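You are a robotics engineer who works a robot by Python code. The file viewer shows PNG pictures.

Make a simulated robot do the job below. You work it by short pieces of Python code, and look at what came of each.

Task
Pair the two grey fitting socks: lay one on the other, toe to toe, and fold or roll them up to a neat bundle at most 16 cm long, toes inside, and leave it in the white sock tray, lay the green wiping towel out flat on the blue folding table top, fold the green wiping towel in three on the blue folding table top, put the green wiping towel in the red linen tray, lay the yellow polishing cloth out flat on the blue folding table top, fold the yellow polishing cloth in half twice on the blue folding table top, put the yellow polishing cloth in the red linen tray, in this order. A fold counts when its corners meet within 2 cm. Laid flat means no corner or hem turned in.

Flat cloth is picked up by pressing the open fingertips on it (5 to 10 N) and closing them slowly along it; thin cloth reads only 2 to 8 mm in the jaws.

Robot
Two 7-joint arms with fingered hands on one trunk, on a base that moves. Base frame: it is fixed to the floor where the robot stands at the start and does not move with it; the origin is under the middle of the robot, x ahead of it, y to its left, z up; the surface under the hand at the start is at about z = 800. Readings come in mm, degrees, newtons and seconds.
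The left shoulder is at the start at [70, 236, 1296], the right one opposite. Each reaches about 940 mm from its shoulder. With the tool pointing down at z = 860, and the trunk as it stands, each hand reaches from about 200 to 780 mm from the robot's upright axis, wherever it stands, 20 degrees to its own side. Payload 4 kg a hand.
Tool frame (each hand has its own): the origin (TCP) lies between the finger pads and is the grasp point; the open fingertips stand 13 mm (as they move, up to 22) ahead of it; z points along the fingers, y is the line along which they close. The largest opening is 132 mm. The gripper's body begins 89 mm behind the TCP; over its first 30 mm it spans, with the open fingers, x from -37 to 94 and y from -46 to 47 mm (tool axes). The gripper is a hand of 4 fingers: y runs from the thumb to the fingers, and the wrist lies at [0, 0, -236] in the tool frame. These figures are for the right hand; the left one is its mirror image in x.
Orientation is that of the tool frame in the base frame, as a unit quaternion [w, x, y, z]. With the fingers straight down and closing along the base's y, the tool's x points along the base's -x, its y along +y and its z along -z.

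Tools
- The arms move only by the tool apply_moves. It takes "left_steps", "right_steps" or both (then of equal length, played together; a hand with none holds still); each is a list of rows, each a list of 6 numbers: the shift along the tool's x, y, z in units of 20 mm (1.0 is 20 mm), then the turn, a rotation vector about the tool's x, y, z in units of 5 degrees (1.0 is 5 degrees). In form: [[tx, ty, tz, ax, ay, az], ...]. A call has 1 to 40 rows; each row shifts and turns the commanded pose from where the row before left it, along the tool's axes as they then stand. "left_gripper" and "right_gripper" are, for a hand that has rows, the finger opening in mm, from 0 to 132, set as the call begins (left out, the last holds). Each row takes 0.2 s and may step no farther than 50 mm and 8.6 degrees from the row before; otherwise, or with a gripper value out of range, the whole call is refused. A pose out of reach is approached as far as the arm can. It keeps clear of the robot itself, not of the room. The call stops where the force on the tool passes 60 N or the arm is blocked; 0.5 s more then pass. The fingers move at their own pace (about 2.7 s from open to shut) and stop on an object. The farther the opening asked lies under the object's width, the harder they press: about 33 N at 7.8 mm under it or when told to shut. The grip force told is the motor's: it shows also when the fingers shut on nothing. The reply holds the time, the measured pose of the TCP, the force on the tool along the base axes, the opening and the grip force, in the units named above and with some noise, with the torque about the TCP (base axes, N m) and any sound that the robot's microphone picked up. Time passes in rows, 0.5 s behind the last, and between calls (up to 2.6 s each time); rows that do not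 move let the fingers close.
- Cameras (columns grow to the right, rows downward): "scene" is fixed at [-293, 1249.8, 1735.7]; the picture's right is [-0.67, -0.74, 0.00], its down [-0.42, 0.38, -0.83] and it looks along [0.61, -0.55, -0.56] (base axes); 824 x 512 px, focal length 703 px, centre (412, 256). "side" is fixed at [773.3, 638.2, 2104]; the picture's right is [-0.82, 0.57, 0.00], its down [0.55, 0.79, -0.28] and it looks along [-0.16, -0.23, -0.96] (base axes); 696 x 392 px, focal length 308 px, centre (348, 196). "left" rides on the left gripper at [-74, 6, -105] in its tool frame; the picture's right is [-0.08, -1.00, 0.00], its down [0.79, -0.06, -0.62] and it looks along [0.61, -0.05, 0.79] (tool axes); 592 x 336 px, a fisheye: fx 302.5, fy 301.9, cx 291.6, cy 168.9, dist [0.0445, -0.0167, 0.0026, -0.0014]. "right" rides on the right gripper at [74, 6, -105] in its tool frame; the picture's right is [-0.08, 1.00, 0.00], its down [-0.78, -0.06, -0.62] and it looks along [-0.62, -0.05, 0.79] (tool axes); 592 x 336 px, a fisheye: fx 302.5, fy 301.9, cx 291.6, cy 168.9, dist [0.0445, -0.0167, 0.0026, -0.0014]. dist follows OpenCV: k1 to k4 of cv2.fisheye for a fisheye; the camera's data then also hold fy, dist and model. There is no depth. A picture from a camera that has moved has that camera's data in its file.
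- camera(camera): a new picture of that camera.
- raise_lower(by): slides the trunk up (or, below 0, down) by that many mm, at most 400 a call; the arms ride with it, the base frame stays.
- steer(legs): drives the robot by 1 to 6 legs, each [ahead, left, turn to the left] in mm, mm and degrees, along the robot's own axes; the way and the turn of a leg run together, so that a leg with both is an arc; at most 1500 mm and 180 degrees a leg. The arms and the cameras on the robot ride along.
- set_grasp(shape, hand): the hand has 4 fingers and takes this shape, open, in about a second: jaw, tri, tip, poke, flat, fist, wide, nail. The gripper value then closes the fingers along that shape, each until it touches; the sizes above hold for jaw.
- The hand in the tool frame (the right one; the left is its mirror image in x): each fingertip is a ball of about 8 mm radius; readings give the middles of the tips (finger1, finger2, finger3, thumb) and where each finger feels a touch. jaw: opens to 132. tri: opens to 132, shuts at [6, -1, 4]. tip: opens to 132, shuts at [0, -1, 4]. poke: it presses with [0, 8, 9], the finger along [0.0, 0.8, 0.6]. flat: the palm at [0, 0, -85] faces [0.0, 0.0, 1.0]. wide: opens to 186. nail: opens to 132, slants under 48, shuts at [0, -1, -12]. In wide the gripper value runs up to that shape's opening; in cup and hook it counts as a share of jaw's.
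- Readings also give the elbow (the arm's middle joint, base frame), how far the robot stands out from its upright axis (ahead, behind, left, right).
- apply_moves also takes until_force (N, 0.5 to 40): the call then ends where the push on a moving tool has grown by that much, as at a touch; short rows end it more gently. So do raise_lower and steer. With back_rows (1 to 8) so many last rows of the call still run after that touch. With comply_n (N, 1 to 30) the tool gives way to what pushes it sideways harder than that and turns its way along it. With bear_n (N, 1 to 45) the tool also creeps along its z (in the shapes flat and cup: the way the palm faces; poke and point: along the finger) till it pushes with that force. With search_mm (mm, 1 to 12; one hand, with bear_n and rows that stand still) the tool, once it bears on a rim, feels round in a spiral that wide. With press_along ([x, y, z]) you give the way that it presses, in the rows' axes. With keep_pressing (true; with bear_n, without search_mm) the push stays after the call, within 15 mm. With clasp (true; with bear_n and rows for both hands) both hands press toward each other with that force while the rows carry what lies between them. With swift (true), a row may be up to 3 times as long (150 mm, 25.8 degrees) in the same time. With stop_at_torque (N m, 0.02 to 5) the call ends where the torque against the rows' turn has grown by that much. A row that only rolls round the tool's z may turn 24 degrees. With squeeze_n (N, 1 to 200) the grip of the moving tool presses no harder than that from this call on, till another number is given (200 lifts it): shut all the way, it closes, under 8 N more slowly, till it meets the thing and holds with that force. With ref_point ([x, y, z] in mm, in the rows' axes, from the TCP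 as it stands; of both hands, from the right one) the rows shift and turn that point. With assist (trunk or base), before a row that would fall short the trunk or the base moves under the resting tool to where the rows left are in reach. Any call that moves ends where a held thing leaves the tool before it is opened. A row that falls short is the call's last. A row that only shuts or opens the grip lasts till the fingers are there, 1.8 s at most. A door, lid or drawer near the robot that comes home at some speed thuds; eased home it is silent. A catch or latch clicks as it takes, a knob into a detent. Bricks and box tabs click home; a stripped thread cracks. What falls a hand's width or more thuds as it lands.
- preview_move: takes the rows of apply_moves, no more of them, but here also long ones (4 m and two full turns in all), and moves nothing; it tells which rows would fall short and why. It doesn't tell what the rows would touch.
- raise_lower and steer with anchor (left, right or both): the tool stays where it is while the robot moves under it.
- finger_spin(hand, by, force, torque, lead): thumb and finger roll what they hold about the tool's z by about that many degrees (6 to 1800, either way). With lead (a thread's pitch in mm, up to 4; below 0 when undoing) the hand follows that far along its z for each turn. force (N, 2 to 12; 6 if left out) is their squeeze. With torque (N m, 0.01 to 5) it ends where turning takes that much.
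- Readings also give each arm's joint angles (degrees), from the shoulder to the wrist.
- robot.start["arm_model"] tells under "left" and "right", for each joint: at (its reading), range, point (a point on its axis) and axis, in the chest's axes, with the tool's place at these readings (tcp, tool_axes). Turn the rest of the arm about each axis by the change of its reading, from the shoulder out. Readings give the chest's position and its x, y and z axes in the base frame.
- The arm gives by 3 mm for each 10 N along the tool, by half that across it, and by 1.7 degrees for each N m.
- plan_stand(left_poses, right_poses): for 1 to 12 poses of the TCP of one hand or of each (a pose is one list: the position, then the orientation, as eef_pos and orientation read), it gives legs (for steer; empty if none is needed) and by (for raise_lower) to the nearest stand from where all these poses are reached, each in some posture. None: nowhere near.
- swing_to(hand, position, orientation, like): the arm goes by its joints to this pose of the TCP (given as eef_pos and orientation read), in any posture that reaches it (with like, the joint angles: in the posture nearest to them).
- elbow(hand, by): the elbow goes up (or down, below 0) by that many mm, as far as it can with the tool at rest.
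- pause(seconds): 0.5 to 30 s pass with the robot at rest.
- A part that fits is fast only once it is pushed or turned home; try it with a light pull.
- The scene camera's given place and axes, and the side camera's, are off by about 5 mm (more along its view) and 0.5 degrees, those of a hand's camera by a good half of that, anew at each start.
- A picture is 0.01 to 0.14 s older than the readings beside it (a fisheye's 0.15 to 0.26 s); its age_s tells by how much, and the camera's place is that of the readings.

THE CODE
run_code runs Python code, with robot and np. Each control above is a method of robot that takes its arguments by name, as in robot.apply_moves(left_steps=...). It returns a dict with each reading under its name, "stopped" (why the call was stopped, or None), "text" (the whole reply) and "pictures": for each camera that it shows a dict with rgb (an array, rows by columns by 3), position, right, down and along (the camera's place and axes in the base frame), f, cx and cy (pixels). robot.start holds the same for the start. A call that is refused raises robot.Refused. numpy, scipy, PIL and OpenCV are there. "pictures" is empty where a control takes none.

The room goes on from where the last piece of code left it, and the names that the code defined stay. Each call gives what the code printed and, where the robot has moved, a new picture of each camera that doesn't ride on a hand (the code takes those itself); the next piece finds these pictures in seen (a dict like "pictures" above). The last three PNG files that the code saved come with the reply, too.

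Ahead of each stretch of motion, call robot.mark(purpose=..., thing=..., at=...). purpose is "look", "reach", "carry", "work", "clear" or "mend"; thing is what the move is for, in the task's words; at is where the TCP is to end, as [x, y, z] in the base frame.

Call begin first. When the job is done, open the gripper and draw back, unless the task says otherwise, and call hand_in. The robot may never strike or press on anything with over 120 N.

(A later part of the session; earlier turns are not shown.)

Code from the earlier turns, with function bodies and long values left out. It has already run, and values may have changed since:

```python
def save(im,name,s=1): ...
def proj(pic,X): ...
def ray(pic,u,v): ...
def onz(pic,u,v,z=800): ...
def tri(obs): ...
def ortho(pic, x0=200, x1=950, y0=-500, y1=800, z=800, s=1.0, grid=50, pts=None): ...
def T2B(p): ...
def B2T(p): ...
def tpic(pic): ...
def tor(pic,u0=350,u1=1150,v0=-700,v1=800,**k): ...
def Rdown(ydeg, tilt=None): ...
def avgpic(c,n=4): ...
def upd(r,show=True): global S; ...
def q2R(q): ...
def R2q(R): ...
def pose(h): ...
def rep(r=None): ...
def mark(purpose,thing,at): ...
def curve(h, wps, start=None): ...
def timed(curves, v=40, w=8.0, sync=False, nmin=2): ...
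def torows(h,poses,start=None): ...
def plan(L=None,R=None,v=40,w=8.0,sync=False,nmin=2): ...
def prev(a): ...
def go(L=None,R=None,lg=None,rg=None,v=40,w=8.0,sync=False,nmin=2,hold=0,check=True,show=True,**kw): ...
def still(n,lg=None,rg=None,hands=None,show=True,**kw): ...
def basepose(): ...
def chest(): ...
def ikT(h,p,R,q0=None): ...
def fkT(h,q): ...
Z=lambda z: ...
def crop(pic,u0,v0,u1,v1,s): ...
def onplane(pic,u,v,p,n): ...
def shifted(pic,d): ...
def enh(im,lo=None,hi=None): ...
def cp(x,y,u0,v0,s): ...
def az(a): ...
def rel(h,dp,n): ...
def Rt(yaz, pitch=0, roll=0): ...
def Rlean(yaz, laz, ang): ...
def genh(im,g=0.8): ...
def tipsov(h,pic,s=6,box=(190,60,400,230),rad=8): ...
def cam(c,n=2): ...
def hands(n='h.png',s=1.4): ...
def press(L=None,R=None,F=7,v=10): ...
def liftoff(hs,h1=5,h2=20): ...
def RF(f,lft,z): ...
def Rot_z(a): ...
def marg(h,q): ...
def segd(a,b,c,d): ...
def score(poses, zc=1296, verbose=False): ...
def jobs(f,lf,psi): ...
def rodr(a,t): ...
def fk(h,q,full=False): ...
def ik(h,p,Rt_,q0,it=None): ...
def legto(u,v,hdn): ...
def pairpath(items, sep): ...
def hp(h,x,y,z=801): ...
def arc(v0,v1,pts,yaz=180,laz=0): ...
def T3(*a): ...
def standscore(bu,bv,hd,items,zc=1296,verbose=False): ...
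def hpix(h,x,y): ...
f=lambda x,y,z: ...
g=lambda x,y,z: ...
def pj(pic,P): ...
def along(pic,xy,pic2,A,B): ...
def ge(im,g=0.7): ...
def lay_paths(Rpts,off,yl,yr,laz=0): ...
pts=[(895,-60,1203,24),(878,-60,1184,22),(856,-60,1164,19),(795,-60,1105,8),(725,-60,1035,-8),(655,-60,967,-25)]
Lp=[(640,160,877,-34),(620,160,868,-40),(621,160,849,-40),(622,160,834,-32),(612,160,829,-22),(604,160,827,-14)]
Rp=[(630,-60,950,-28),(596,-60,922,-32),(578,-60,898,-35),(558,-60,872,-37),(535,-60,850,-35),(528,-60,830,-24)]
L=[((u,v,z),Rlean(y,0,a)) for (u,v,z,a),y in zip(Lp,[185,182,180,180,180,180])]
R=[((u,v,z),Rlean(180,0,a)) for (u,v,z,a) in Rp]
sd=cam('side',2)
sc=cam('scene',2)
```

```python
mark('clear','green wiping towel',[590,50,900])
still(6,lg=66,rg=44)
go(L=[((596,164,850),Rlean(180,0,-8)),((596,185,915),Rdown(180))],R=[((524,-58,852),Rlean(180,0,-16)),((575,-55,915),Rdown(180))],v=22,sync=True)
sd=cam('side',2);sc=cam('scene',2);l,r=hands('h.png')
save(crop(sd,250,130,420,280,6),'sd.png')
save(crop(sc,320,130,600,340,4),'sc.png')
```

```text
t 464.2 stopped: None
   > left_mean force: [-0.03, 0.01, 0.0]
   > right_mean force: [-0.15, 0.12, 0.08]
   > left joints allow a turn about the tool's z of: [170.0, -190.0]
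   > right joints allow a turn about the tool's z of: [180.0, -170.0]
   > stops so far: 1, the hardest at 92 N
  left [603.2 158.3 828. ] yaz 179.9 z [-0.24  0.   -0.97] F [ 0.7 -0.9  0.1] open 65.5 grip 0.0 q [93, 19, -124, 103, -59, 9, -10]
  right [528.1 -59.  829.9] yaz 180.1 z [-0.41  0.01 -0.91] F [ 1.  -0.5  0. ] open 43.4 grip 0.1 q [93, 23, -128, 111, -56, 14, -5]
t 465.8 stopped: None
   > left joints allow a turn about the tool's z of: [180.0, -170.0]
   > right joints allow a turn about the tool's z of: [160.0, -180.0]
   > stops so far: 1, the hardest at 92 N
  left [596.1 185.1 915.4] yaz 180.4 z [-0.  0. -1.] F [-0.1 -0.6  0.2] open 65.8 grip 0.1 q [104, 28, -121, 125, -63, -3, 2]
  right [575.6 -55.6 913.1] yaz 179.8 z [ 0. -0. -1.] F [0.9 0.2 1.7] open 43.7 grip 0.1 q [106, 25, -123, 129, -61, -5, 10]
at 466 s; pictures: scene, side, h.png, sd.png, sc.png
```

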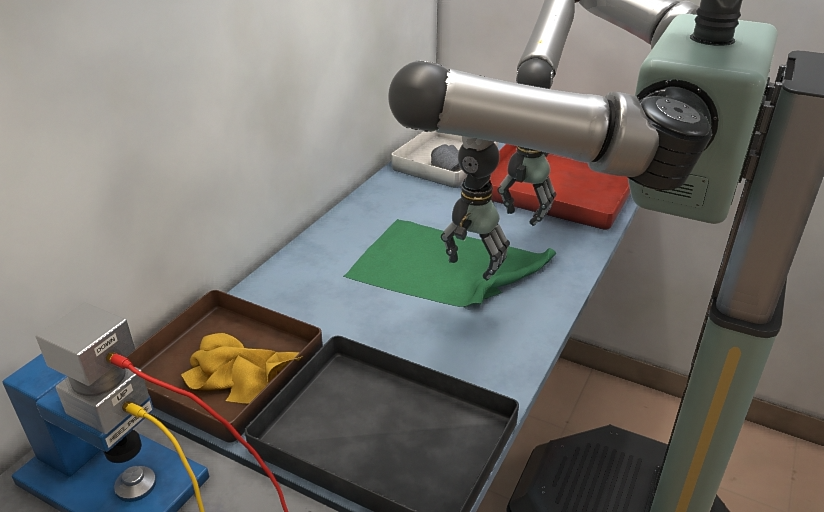

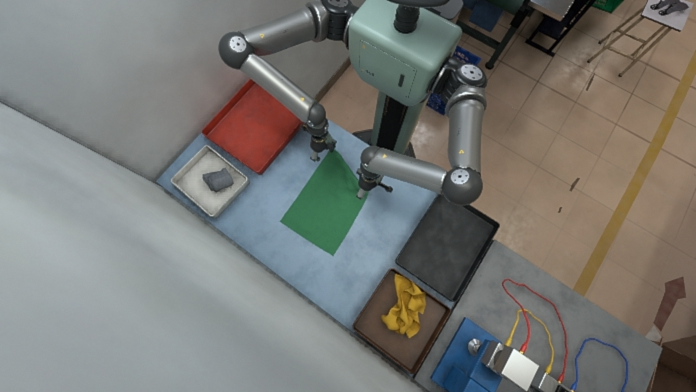

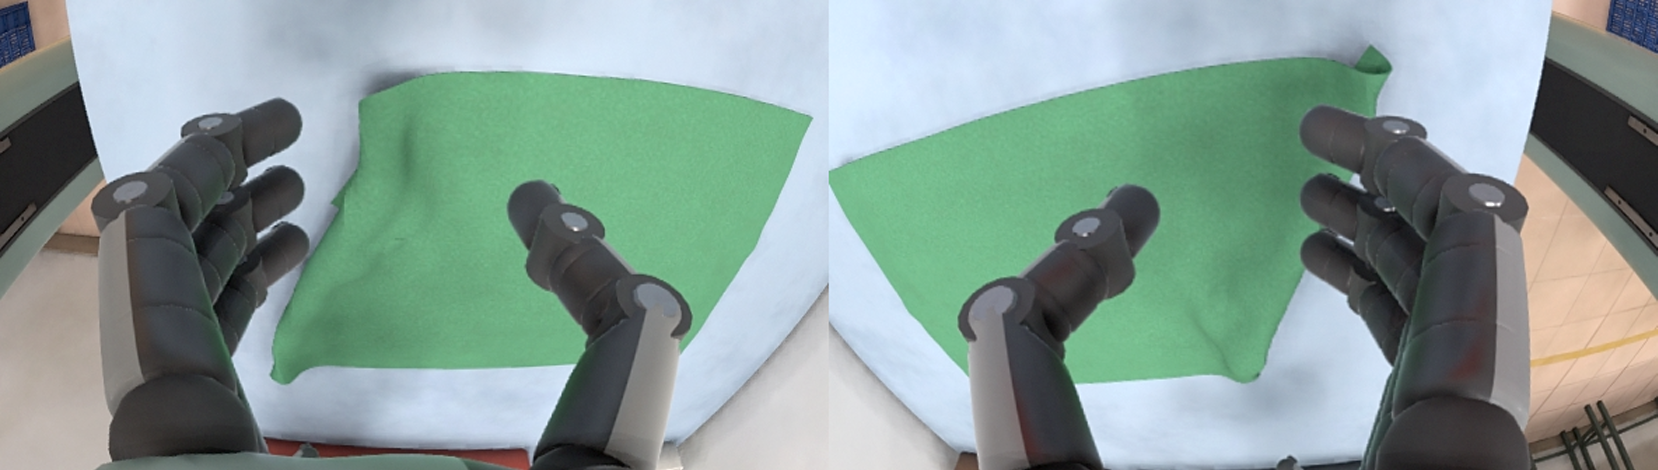

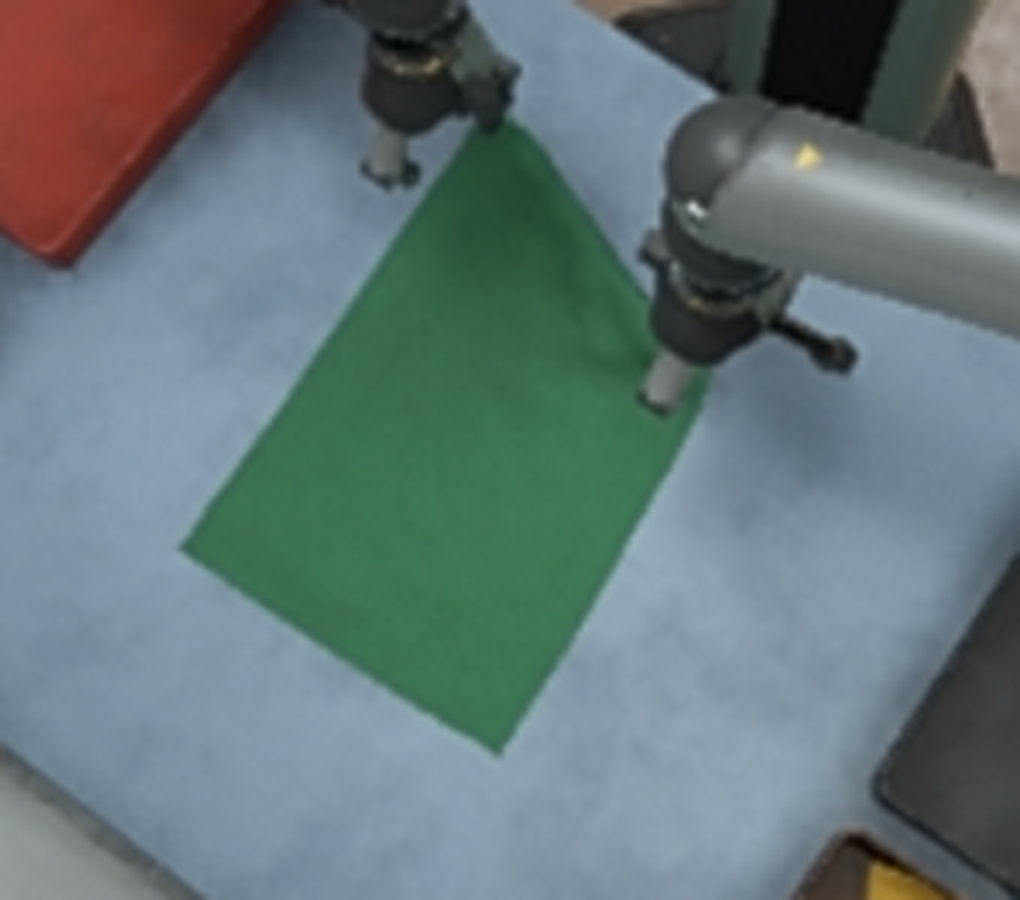

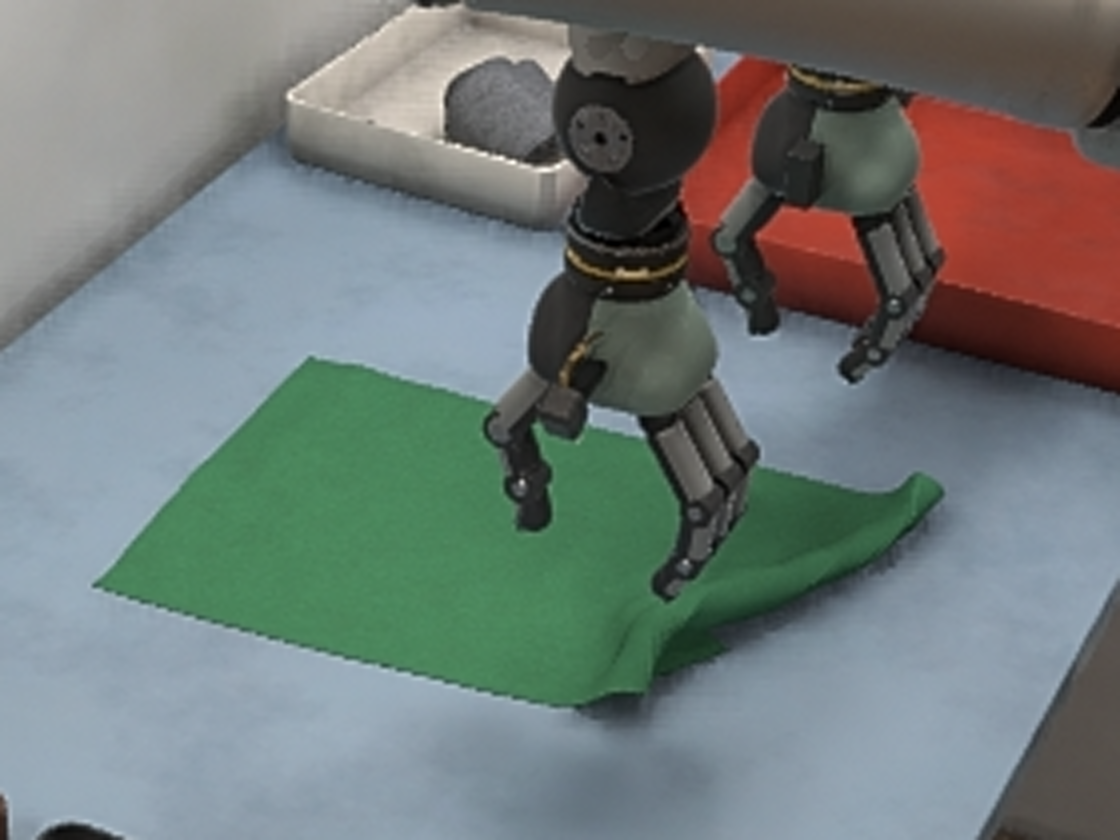

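```python
sd=cam('side',4);sc=cam('scene',4)
print('side',onz(tpic(sd),*cp(499,756,250,130,6),801).round(),onz(tpic(sd),*cp(180,548,250,130,6),801).round())
print('scene',onz(tpic(sc),*cp(94,586,320,130,4),801).round(),onz(tpic(sc),*cp(309,357,320,130,4),801).round())
print('left far corner',hp('l',813,118).round(),'left hem',[hp('l',x,y).round() for x,y in [(480,71),(600,76),(700,89),(760,103)]])
print('right hem',[hp('r',x,y).round() for x,y in [(1280,58),(1150,72),(1000,108),(840,160)]])
```

```text
side [893. 224. 801.] [907. -50. 801.]
scene [892. 219. 801.] [905. -55. 801.]
left far corner [893. 222. 801.] left hem [array([635., 201., 801.]), array([704., 209., 801.]), array([774., 216., 801.]), array([830., 219., 801.])]
right hem [array([551., -71., 801.]), array([620., -70., 801.]), array([715., -63., 801.]), array([884., -55., 801.])]
at 466 s; pictures: none, as the robot has not moved
```

```python
mark('reach','green wiping towel',[750,76,815])
RP=Rdown(183)
go(L=[((700,193,880),RP),((745,195,845),RP),((745,195,826),RP)],R=[((700,-47,880),RP),((756,-43,845),RP),((756,-43,826),RP)],lg=34,rg=34,v=35,sync=True)
l,r=hands('h0.png')
print('left hem',[hp('l',x,y).round() for x,y in [(420,100)]])
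```

```text
t 468.5 stopped: None
   > left joints allow a turn about the tool's z of: [160.0, -200.0]
   > right joints allow a turn about the tool's z of: [210.0, -160.0]
   > stops so far: 1, the hardest at 92 N
  left [744.8 193.5 825.5] yaz 182.8 z [ 0. -0. -1.] F [ 0.6 -0.1 -0.2] open 34.1 grip 0.0 q [94, 19, -127, 87, -55, 5, -20]
  right [753.  -41.  827.3] yaz 183.0 z [-0. -0. -1.] F [-0.3  0.4 -0.1] open 34.7 grip 0.0 q [95, 14, -129, 85, -53, 8, -20]
left hem [array([749., 220., 801.])]
at 469 s; pictures: scene, side, h0.png
```

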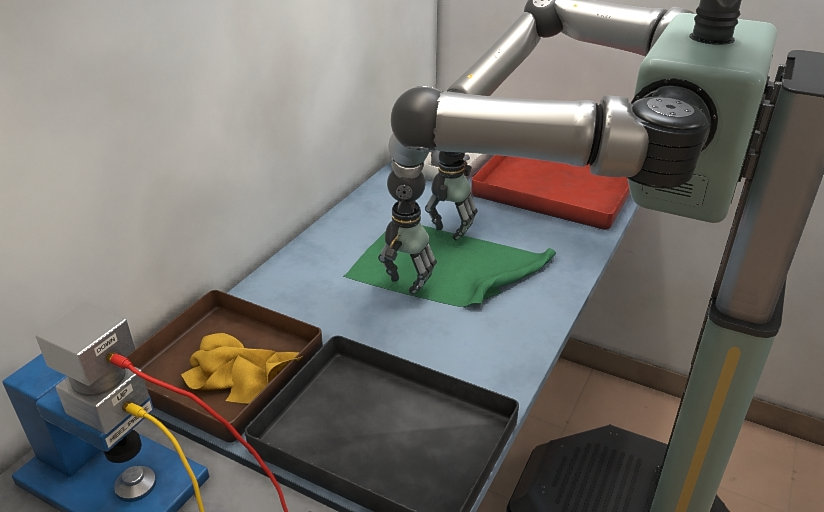

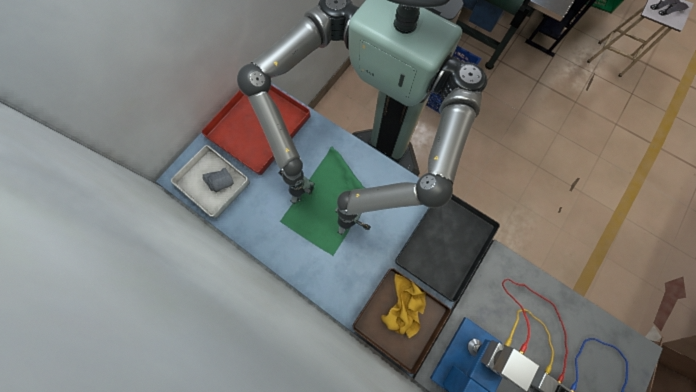

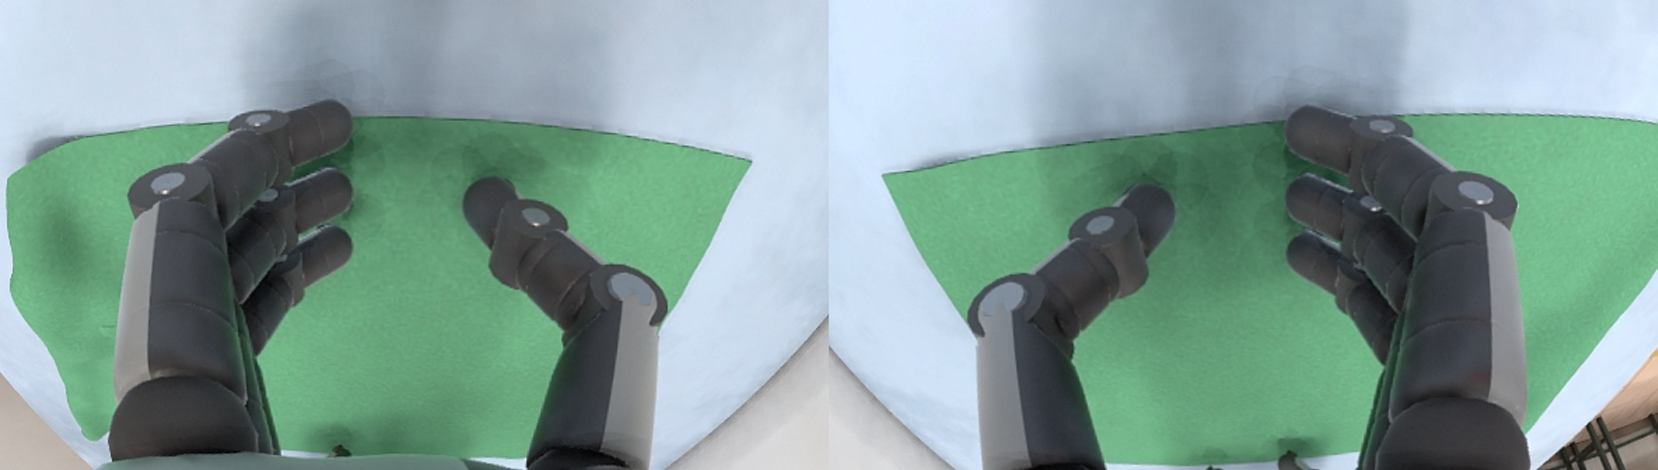

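```python
print('L',hp('l',752,160).round(1),[hp('l',x,y).round(1) for x,y in [(400,117),(500,120),(600,131)]])
print('R',hp('r',883,174).round(1),[hp('r',x,y).round(1) for x,y in [(1270,120),(1150,133),(1000,153)]])
```

```text
L [893.6 222.7 801. ] [array([742.9, 212.9, 801. ]), array([776.3, 216.5, 801. ]), array([813.8, 219. , 801. ])]
R [910.5 -49.1 801. ] [array([742.8, -58.3, 801. ]), array([783.5, -55.1, 801. ]), array([843.2, -52. , 801. ])]
at 469 s; pictures: none, as the robot has not moved
```

```python
press(L=((744,195.5,816),RP),R=((759.5,-40,816),RP),F=6)
mark('work','green wiping towel',[750,76,840])
still(10,lg=0,rg=0,bear_n=6,squeeze_n=7)
still(2,lg=0,rg=0,squeeze_n=11,show=False)
liftoff(['left','right'])
l,r=hands('h.png')
```

```text
t 470.4 stopped: None
   > left_mean force: [-0.35, 0.41, 4.65]
   > right_mean force: [-0.39, -0.35, 3.99]
   > left joints allow a turn about the tool's z of: [160.0, -210.0]
   > right joints allow a turn about the tool's z of: [210.0, -160.0]
   > stops so far: 1, the hardest at 92 N
  left [743.8 196.3 814.8] yaz 182.8 z [ 0. -0. -1.] F [-1.4  1.7  7. ] open 34.5 grip 0.1 q [93, 19, -127, 86, -54, 4, -20]
  right [761.7 -42.4 815.4] yaz 183.0 z [ 0.  0. -1.] F [-0.5 -0.1  6.4] open 34.9 grip 0.0 q [92, 15, -127, 82, -54, 7, -23]
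left torque in tool axes [-0.02  0.03  0.02]
right torque in tool axes [-0.1   0.01 -0.01]
t 472.9 stopped: None
   > left_mean force: [0.4, 0.13, 6.3]
   > right_mean force: [0.18, 0.05, 6.52]
   > left joints allow a turn about the tool's z of: [160.0, -210.0]
   > right joints allow a turn about the tool's z of: [210.0, -160.0]
   > stops so far: 1, the hardest at 92 N
  left [745.5 195.  815.1] yaz 182.7 z [ 0.01 -0.   -1.  ] F [0.8 0.5 5.9] open 0.1 grip 6.8 q [93, 19, -127, 86, -54, 4, -20]
  right [762.1 -40.9 816.3] yaz 183.0 z [ 0.01  0.   -1.  ] F [ 0.2 -1.   7.8] open 0.1 grip 7.5 q [92, 15, -126, 82, -54, 6, -23]
t 476.5 stopped: None
   > left joints allow a turn about the tool's z of: [160.0, -200.0]
   > right joints allow a turn about the tool's z of: [210.0, -160.0]
   > stops so far: 1, the hardest at 92 N
  left [742.5 196.9 839.1] yaz 182.7 z [ 0.01 -0.   -1.  ] F [-0.  -1.3  0.2] open 0.1 grip 10.5 q [96, 20, -126, 90, -56, 5, -19]
  right [761.2 -41.5 837.2] yaz 183.0 z [ 0.  0. -1.] F [-0.  -0.1 -0.5] open 0.1 grip 11.0 q [95, 16, -125, 85, -56, 7, -22]
at 477 s; pictures: scene, side, h.png
```

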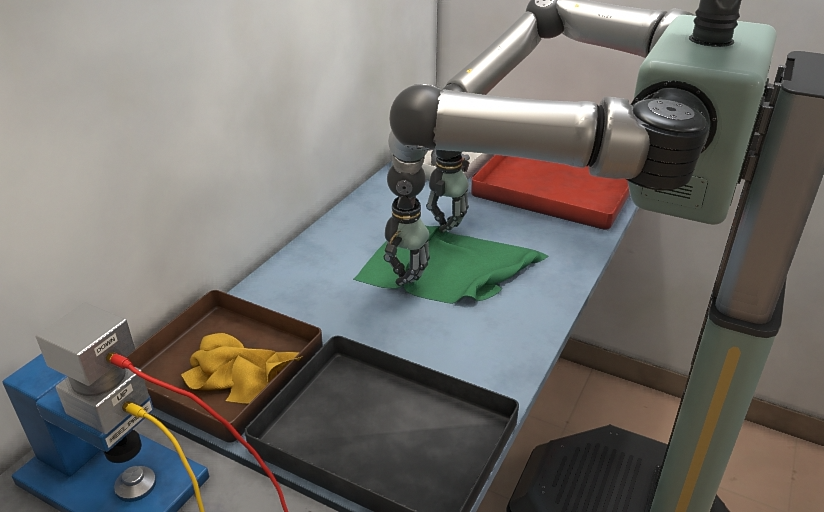

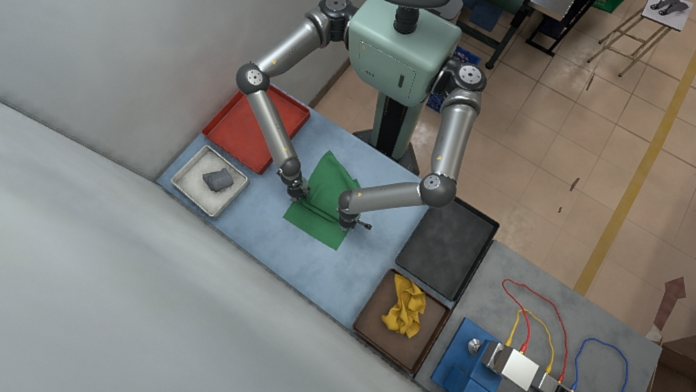

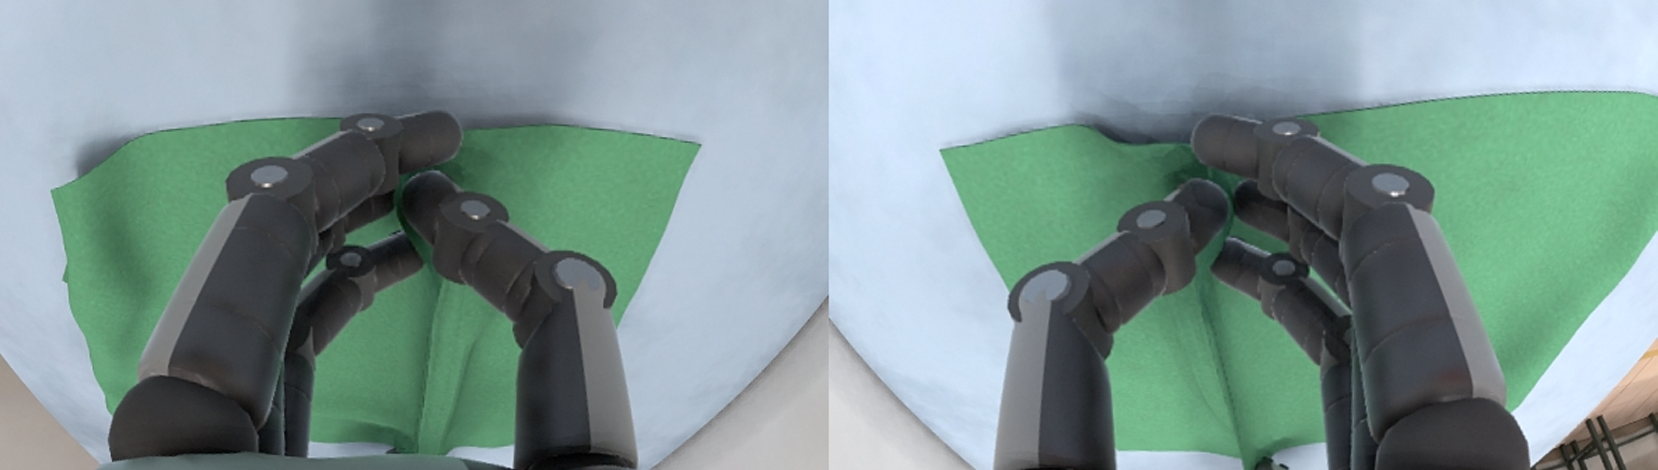

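```python
mark('work','green wiping towel',[694,62,1128])
SEP=237.5
def sym(pts,v0,v1,a0=90,a1=90,sep=SEP,laz=0):
    it=[]
    for i,(u,z,ln) in enumerate(pts):
        s=(i+1)/len(pts);a=a0+(a1-a0)*s;R=Rlean(a+90,laz+a-90,ln)
        it.append((u,v0+(v1-v0)*s,z,a,R,R))
    return pairpath(it,sep)
L,R=sym([(745,900,0),(722,1000,0),(700,1090,0),(694,1130,0)],77,62,94,90)
go(L=L,R=R,v=24,w=5,sync=True,hold=3)
sd=cam('side',1);sc=cam('scene',1);l,r=hands('h.png')
save(crop(sd,250,110,420,260,6),'sd.png')
save(crop(sc,340,60,580,320,4),'sc.png')
```

```text
t 480.7 stopped: None
   > left_mean force: [-0.25, -0.17, -0.22]
   > right_mean force: [-0.46, 0.81, 0.03]
   > left joints allow a turn about the tool's z of: [170.0, -180.0]
   > right joints allow a turn about the tool's z of: [180.0, -170.0]
   > stops so far: 1, the hardest at 92 N
  left [ 694.5  180.  1129.5] yaz 180.0 z [-0. -0. -1.] F [ 1.2 -0.1 -0.4] open 0.1 grip 11.1 q [131, 25, -118, 108, -70, 32, -11]
  right [ 692.1  -54.5 1130.4] yaz 180.2 z [-0. -0. -1.] F [-0.9  0.5 -0.4] open 0.1 grip 11.1 q [131, 26, -117, 110, -71, 31, -8]
at 482 s; pictures: scene, side, h.png, sd.png, sc.png
```

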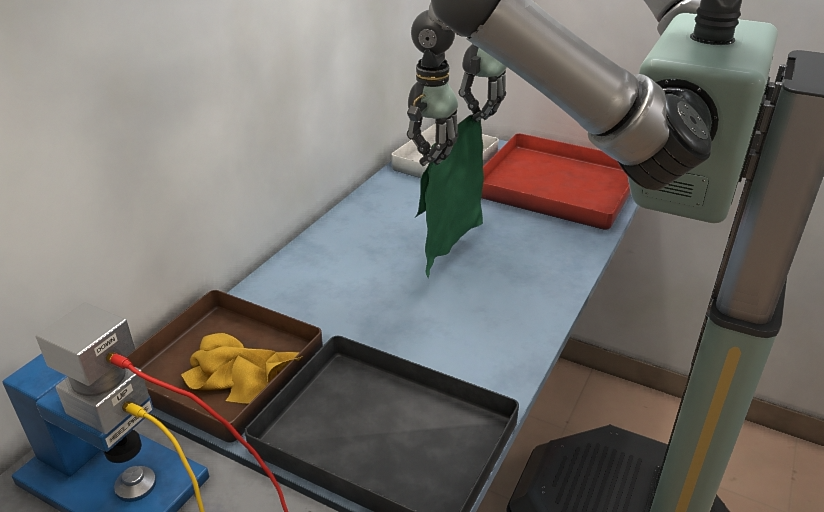

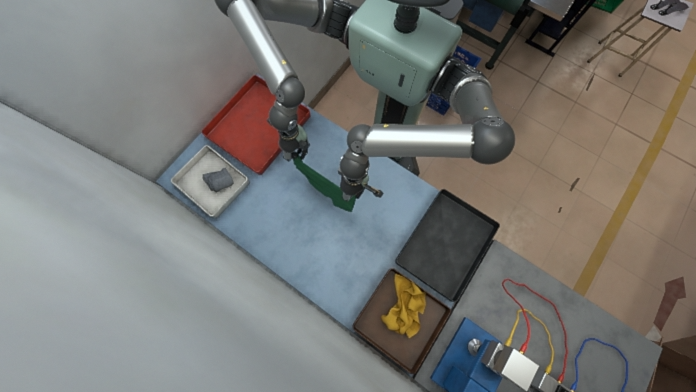

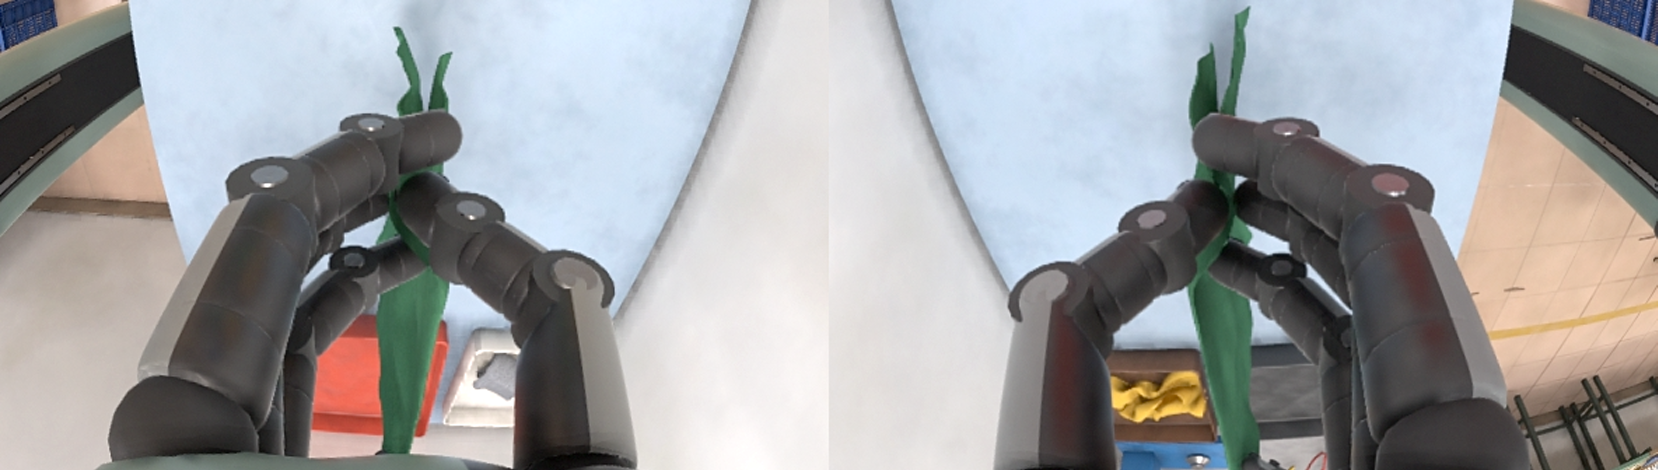

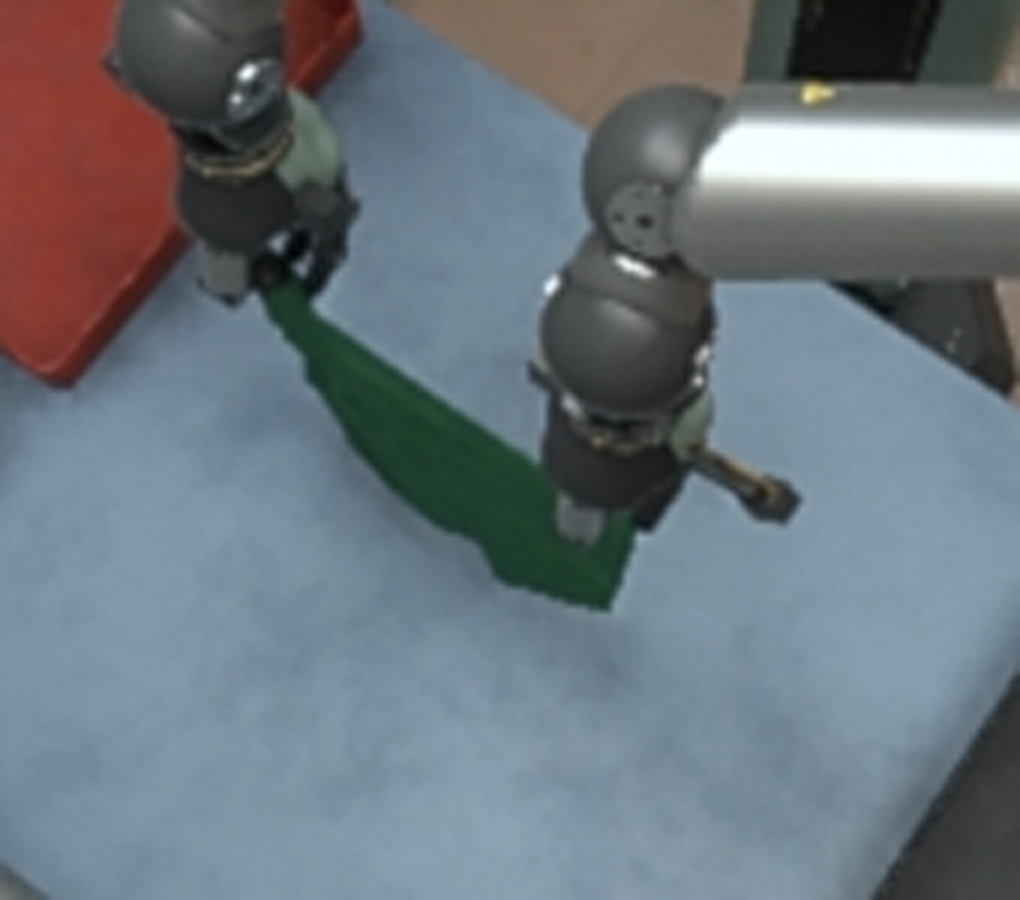

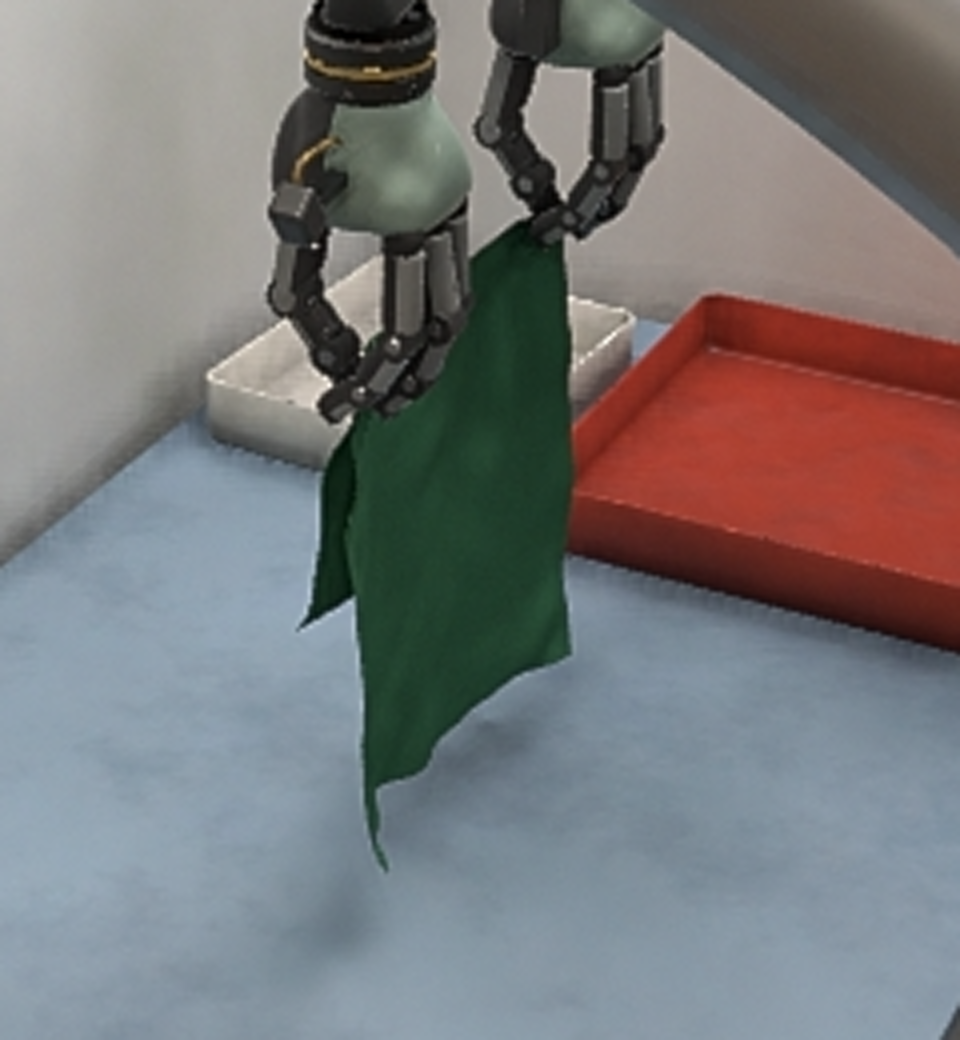

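```python
print(T3((sd,)+cp(608,608,250,110,6),(sc,)+cp(387,870,340,60,4)), T3((l,397/1.4,26/1.4),(sc,)+cp(387,870,340,60,4)))
print(T3((r,1248/1.4-592,7/1.4),(sc,)+cp(571,656,340,60,4)))
print('bulge',T3((sd,)+cp(500,580,250,110,6),(sc,)+cp(377,790,340,60,4)))
print('short',T3((l,450/1.4,52/1.4),(sc,)+cp(300,630,340,60,4)))
```

```text
[690.8 173.3 834. ] [681.6 181.4 844.9]
[681.6 -75.7 840.6]
bulge [724.5 103.3 835.5]
short [719.6 198.5 994.4]
at 482 s; pictures: none, as the robot has not moved
```

```python
mark('work','green wiping towel',[590,62,1025])
L,R=sym([(691,1110,0),(678,1097,0),(654,1085,0),(630,1066,0),(590,1024,0)],62,62)
go(L=L,R=R,v=16,w=5,sync=True)
sd=cam('side',1);sc=cam('scene',1);l,r=hands('h.png')
save(crop(sd,270,110,420,240,7),'sd.png')
save(crop(sc,380,100,600,330,4),'sc.png')
```

```text
t 484.5 stopped: None
   > left joints allow a turn about the tool's z of: [180.0, -160.0]
   > right joints allow a turn about the tool's z of: [160.0, -180.0]
   > stops so far: 1, the hardest at 92 N
  left [ 591.8  180.9 1024.9] yaz 180.2 z [ 0.  0. -1.] F [ 0.  -1.9 -0.3] open 0.1 grip 11.1 q [122, 29, -118, 131, -64, 14, 7]
  right [ 592.1  -57.3 1024.8] yaz 180.2 z [-0.  0. -1.] F [0.6 1.7 0. ] open 0.1 grip 10.5 q [122, 29, -117, 132, -64, 14, 11]
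at 485 s; pictures: scene, side, h.png, sd.png, sc.png
```

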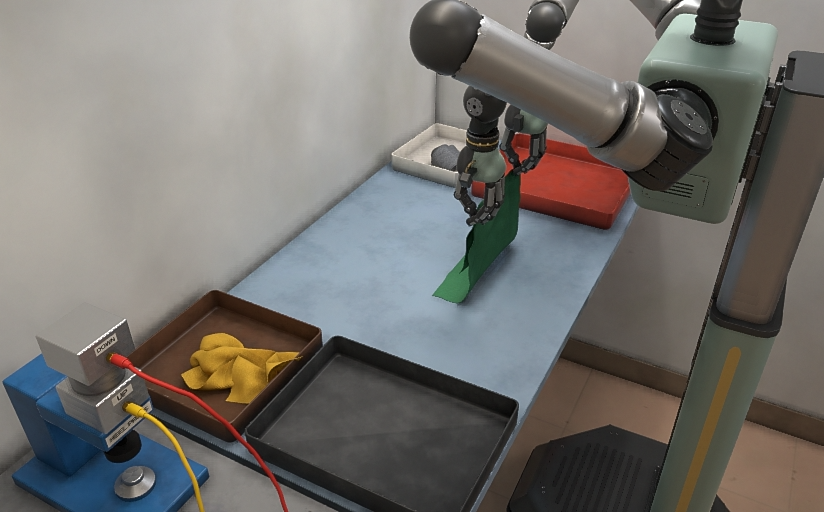

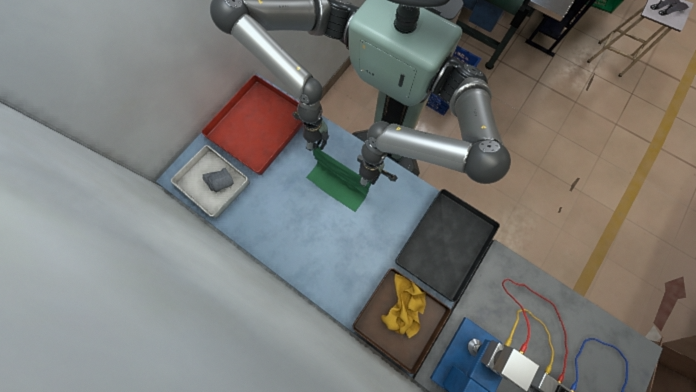

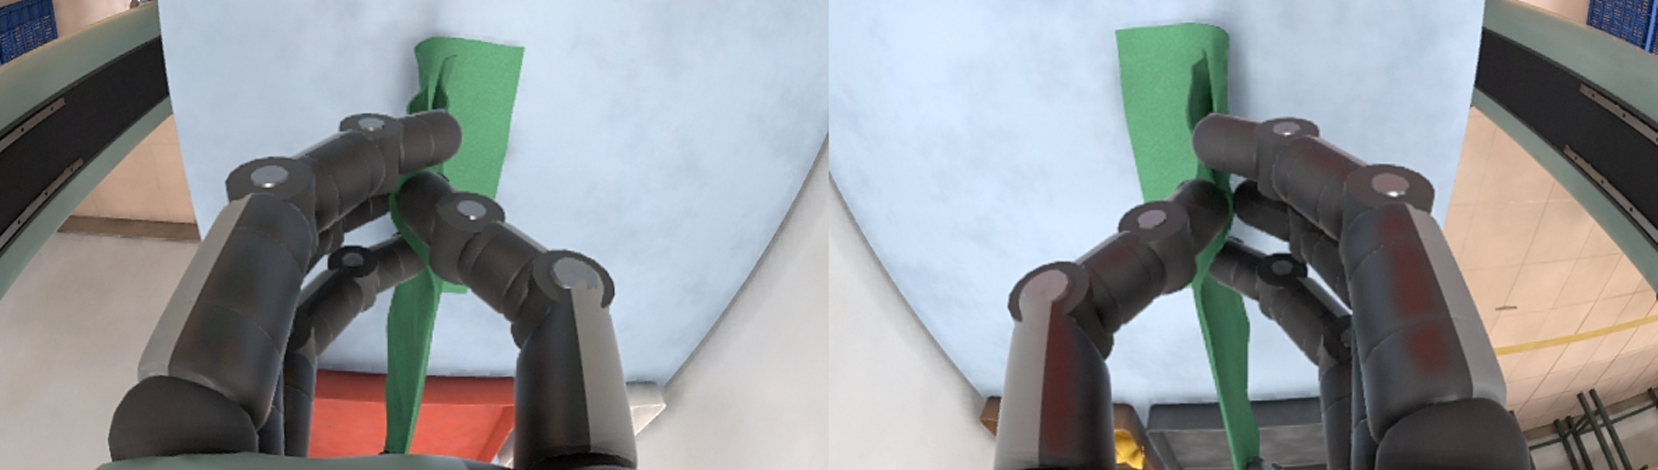

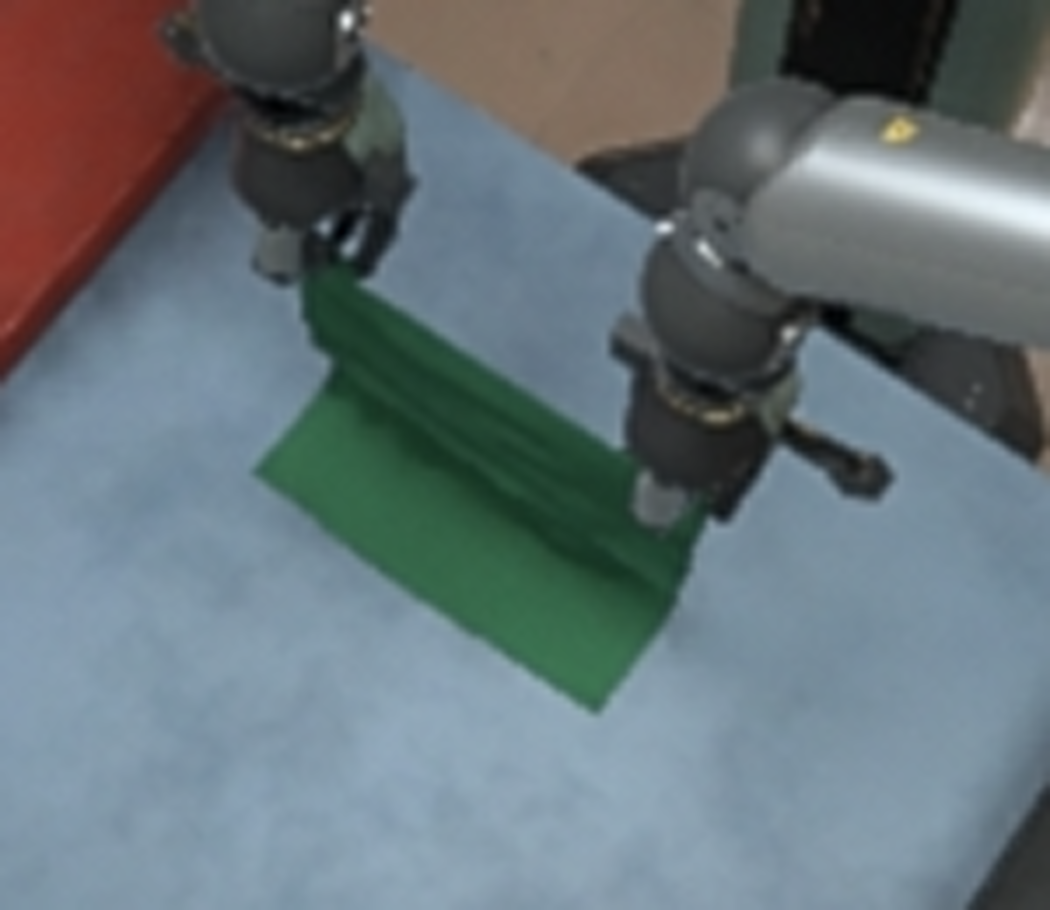

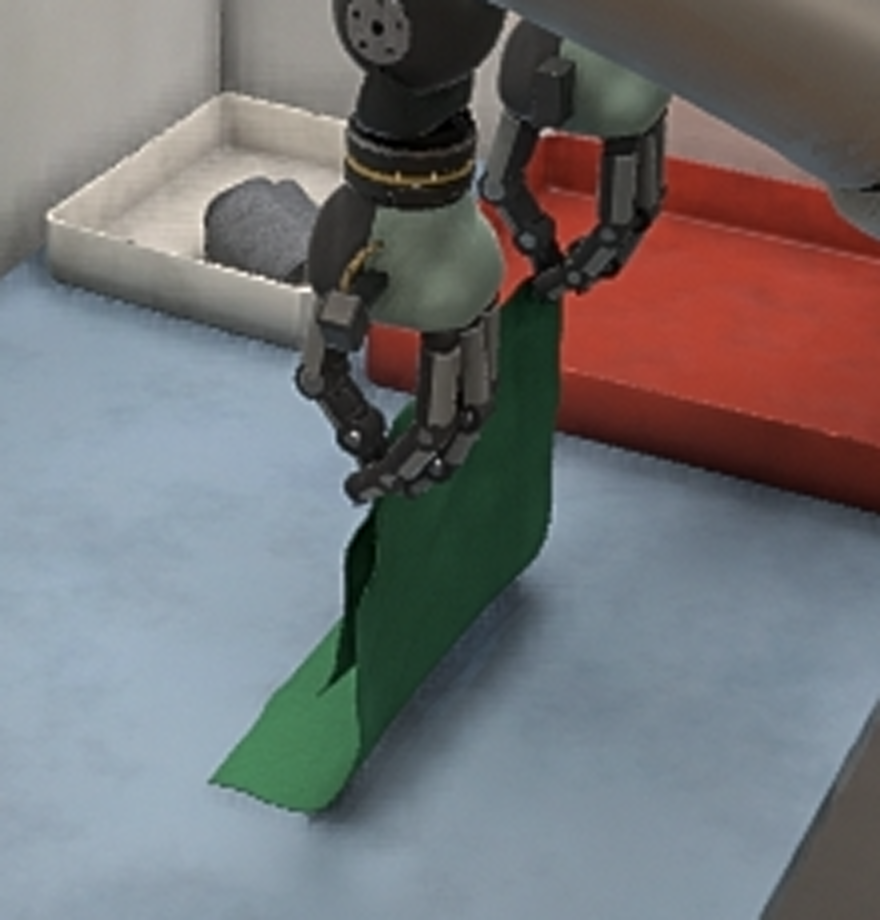

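```python
print(hp('l',525,47).round(1),hp('r',1115,30).round(1))
print(onz(tpic(sd),*cp(598,715,270,110,7),801).round(),onz(tpic(sd),*cp(252,471,270,110,7),801).round(),onz(tpic(sc),*cp(208,782,380,100,4),801).round())
print('short corner',T3((l,457/1.4,54/1.4),(sc,)+cp(319,694,380,100,4)))
```

```text
[685.3 191.4 801. ] [684.2 -81.  801. ]
[685. 191. 801.] [683. -82. 801.] [683. 188. 801.]
short corner [618.8 197.6 887.9]
at 485 s; pictures: none, as the robot has not moved
```

```python
mark('work','green wiping towel',[522,58,950])
L,R=sym([(560,992,-2),(522,951,-6)],62,58,sep=237)
go(L=L,R=R,v=18,w=5,sync=True)
sd=cam('side',1);sc=cam('scene',1);l,r=hands('h.png')
save(crop(sd,270,110,420,240,7),'sd.png')
save(crop(sc,400,120,620,340,4),'sc.png')
```

```text
t 486.9 stopped: None
   > left joints allow a turn about the tool's z of: [180.0, -160.0]
   > right joints allow a turn about the tool's z of: [150.0, -190.0]
   > stops so far: 1, the hardest at 92 N
  left [521.3 175.8 951.1] yaz 180.1 z [-0.11 -0.   -0.99] F [-0.3 -0.6  0.3] open 0.1 grip 11.3 q [112, 26, -122, 136, -60, 4, 13]
  right [523.8 -60.6 948.8] yaz 179.7 z [-0.1 -0.  -1. ] F [-0.   1.1 -0.4] open 0.1 grip 11.0 q [111, 27, -121, 137, -61, 3, 16]
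at 487 s; pictures: scene, side, h.png, sd.png, sc.png
```

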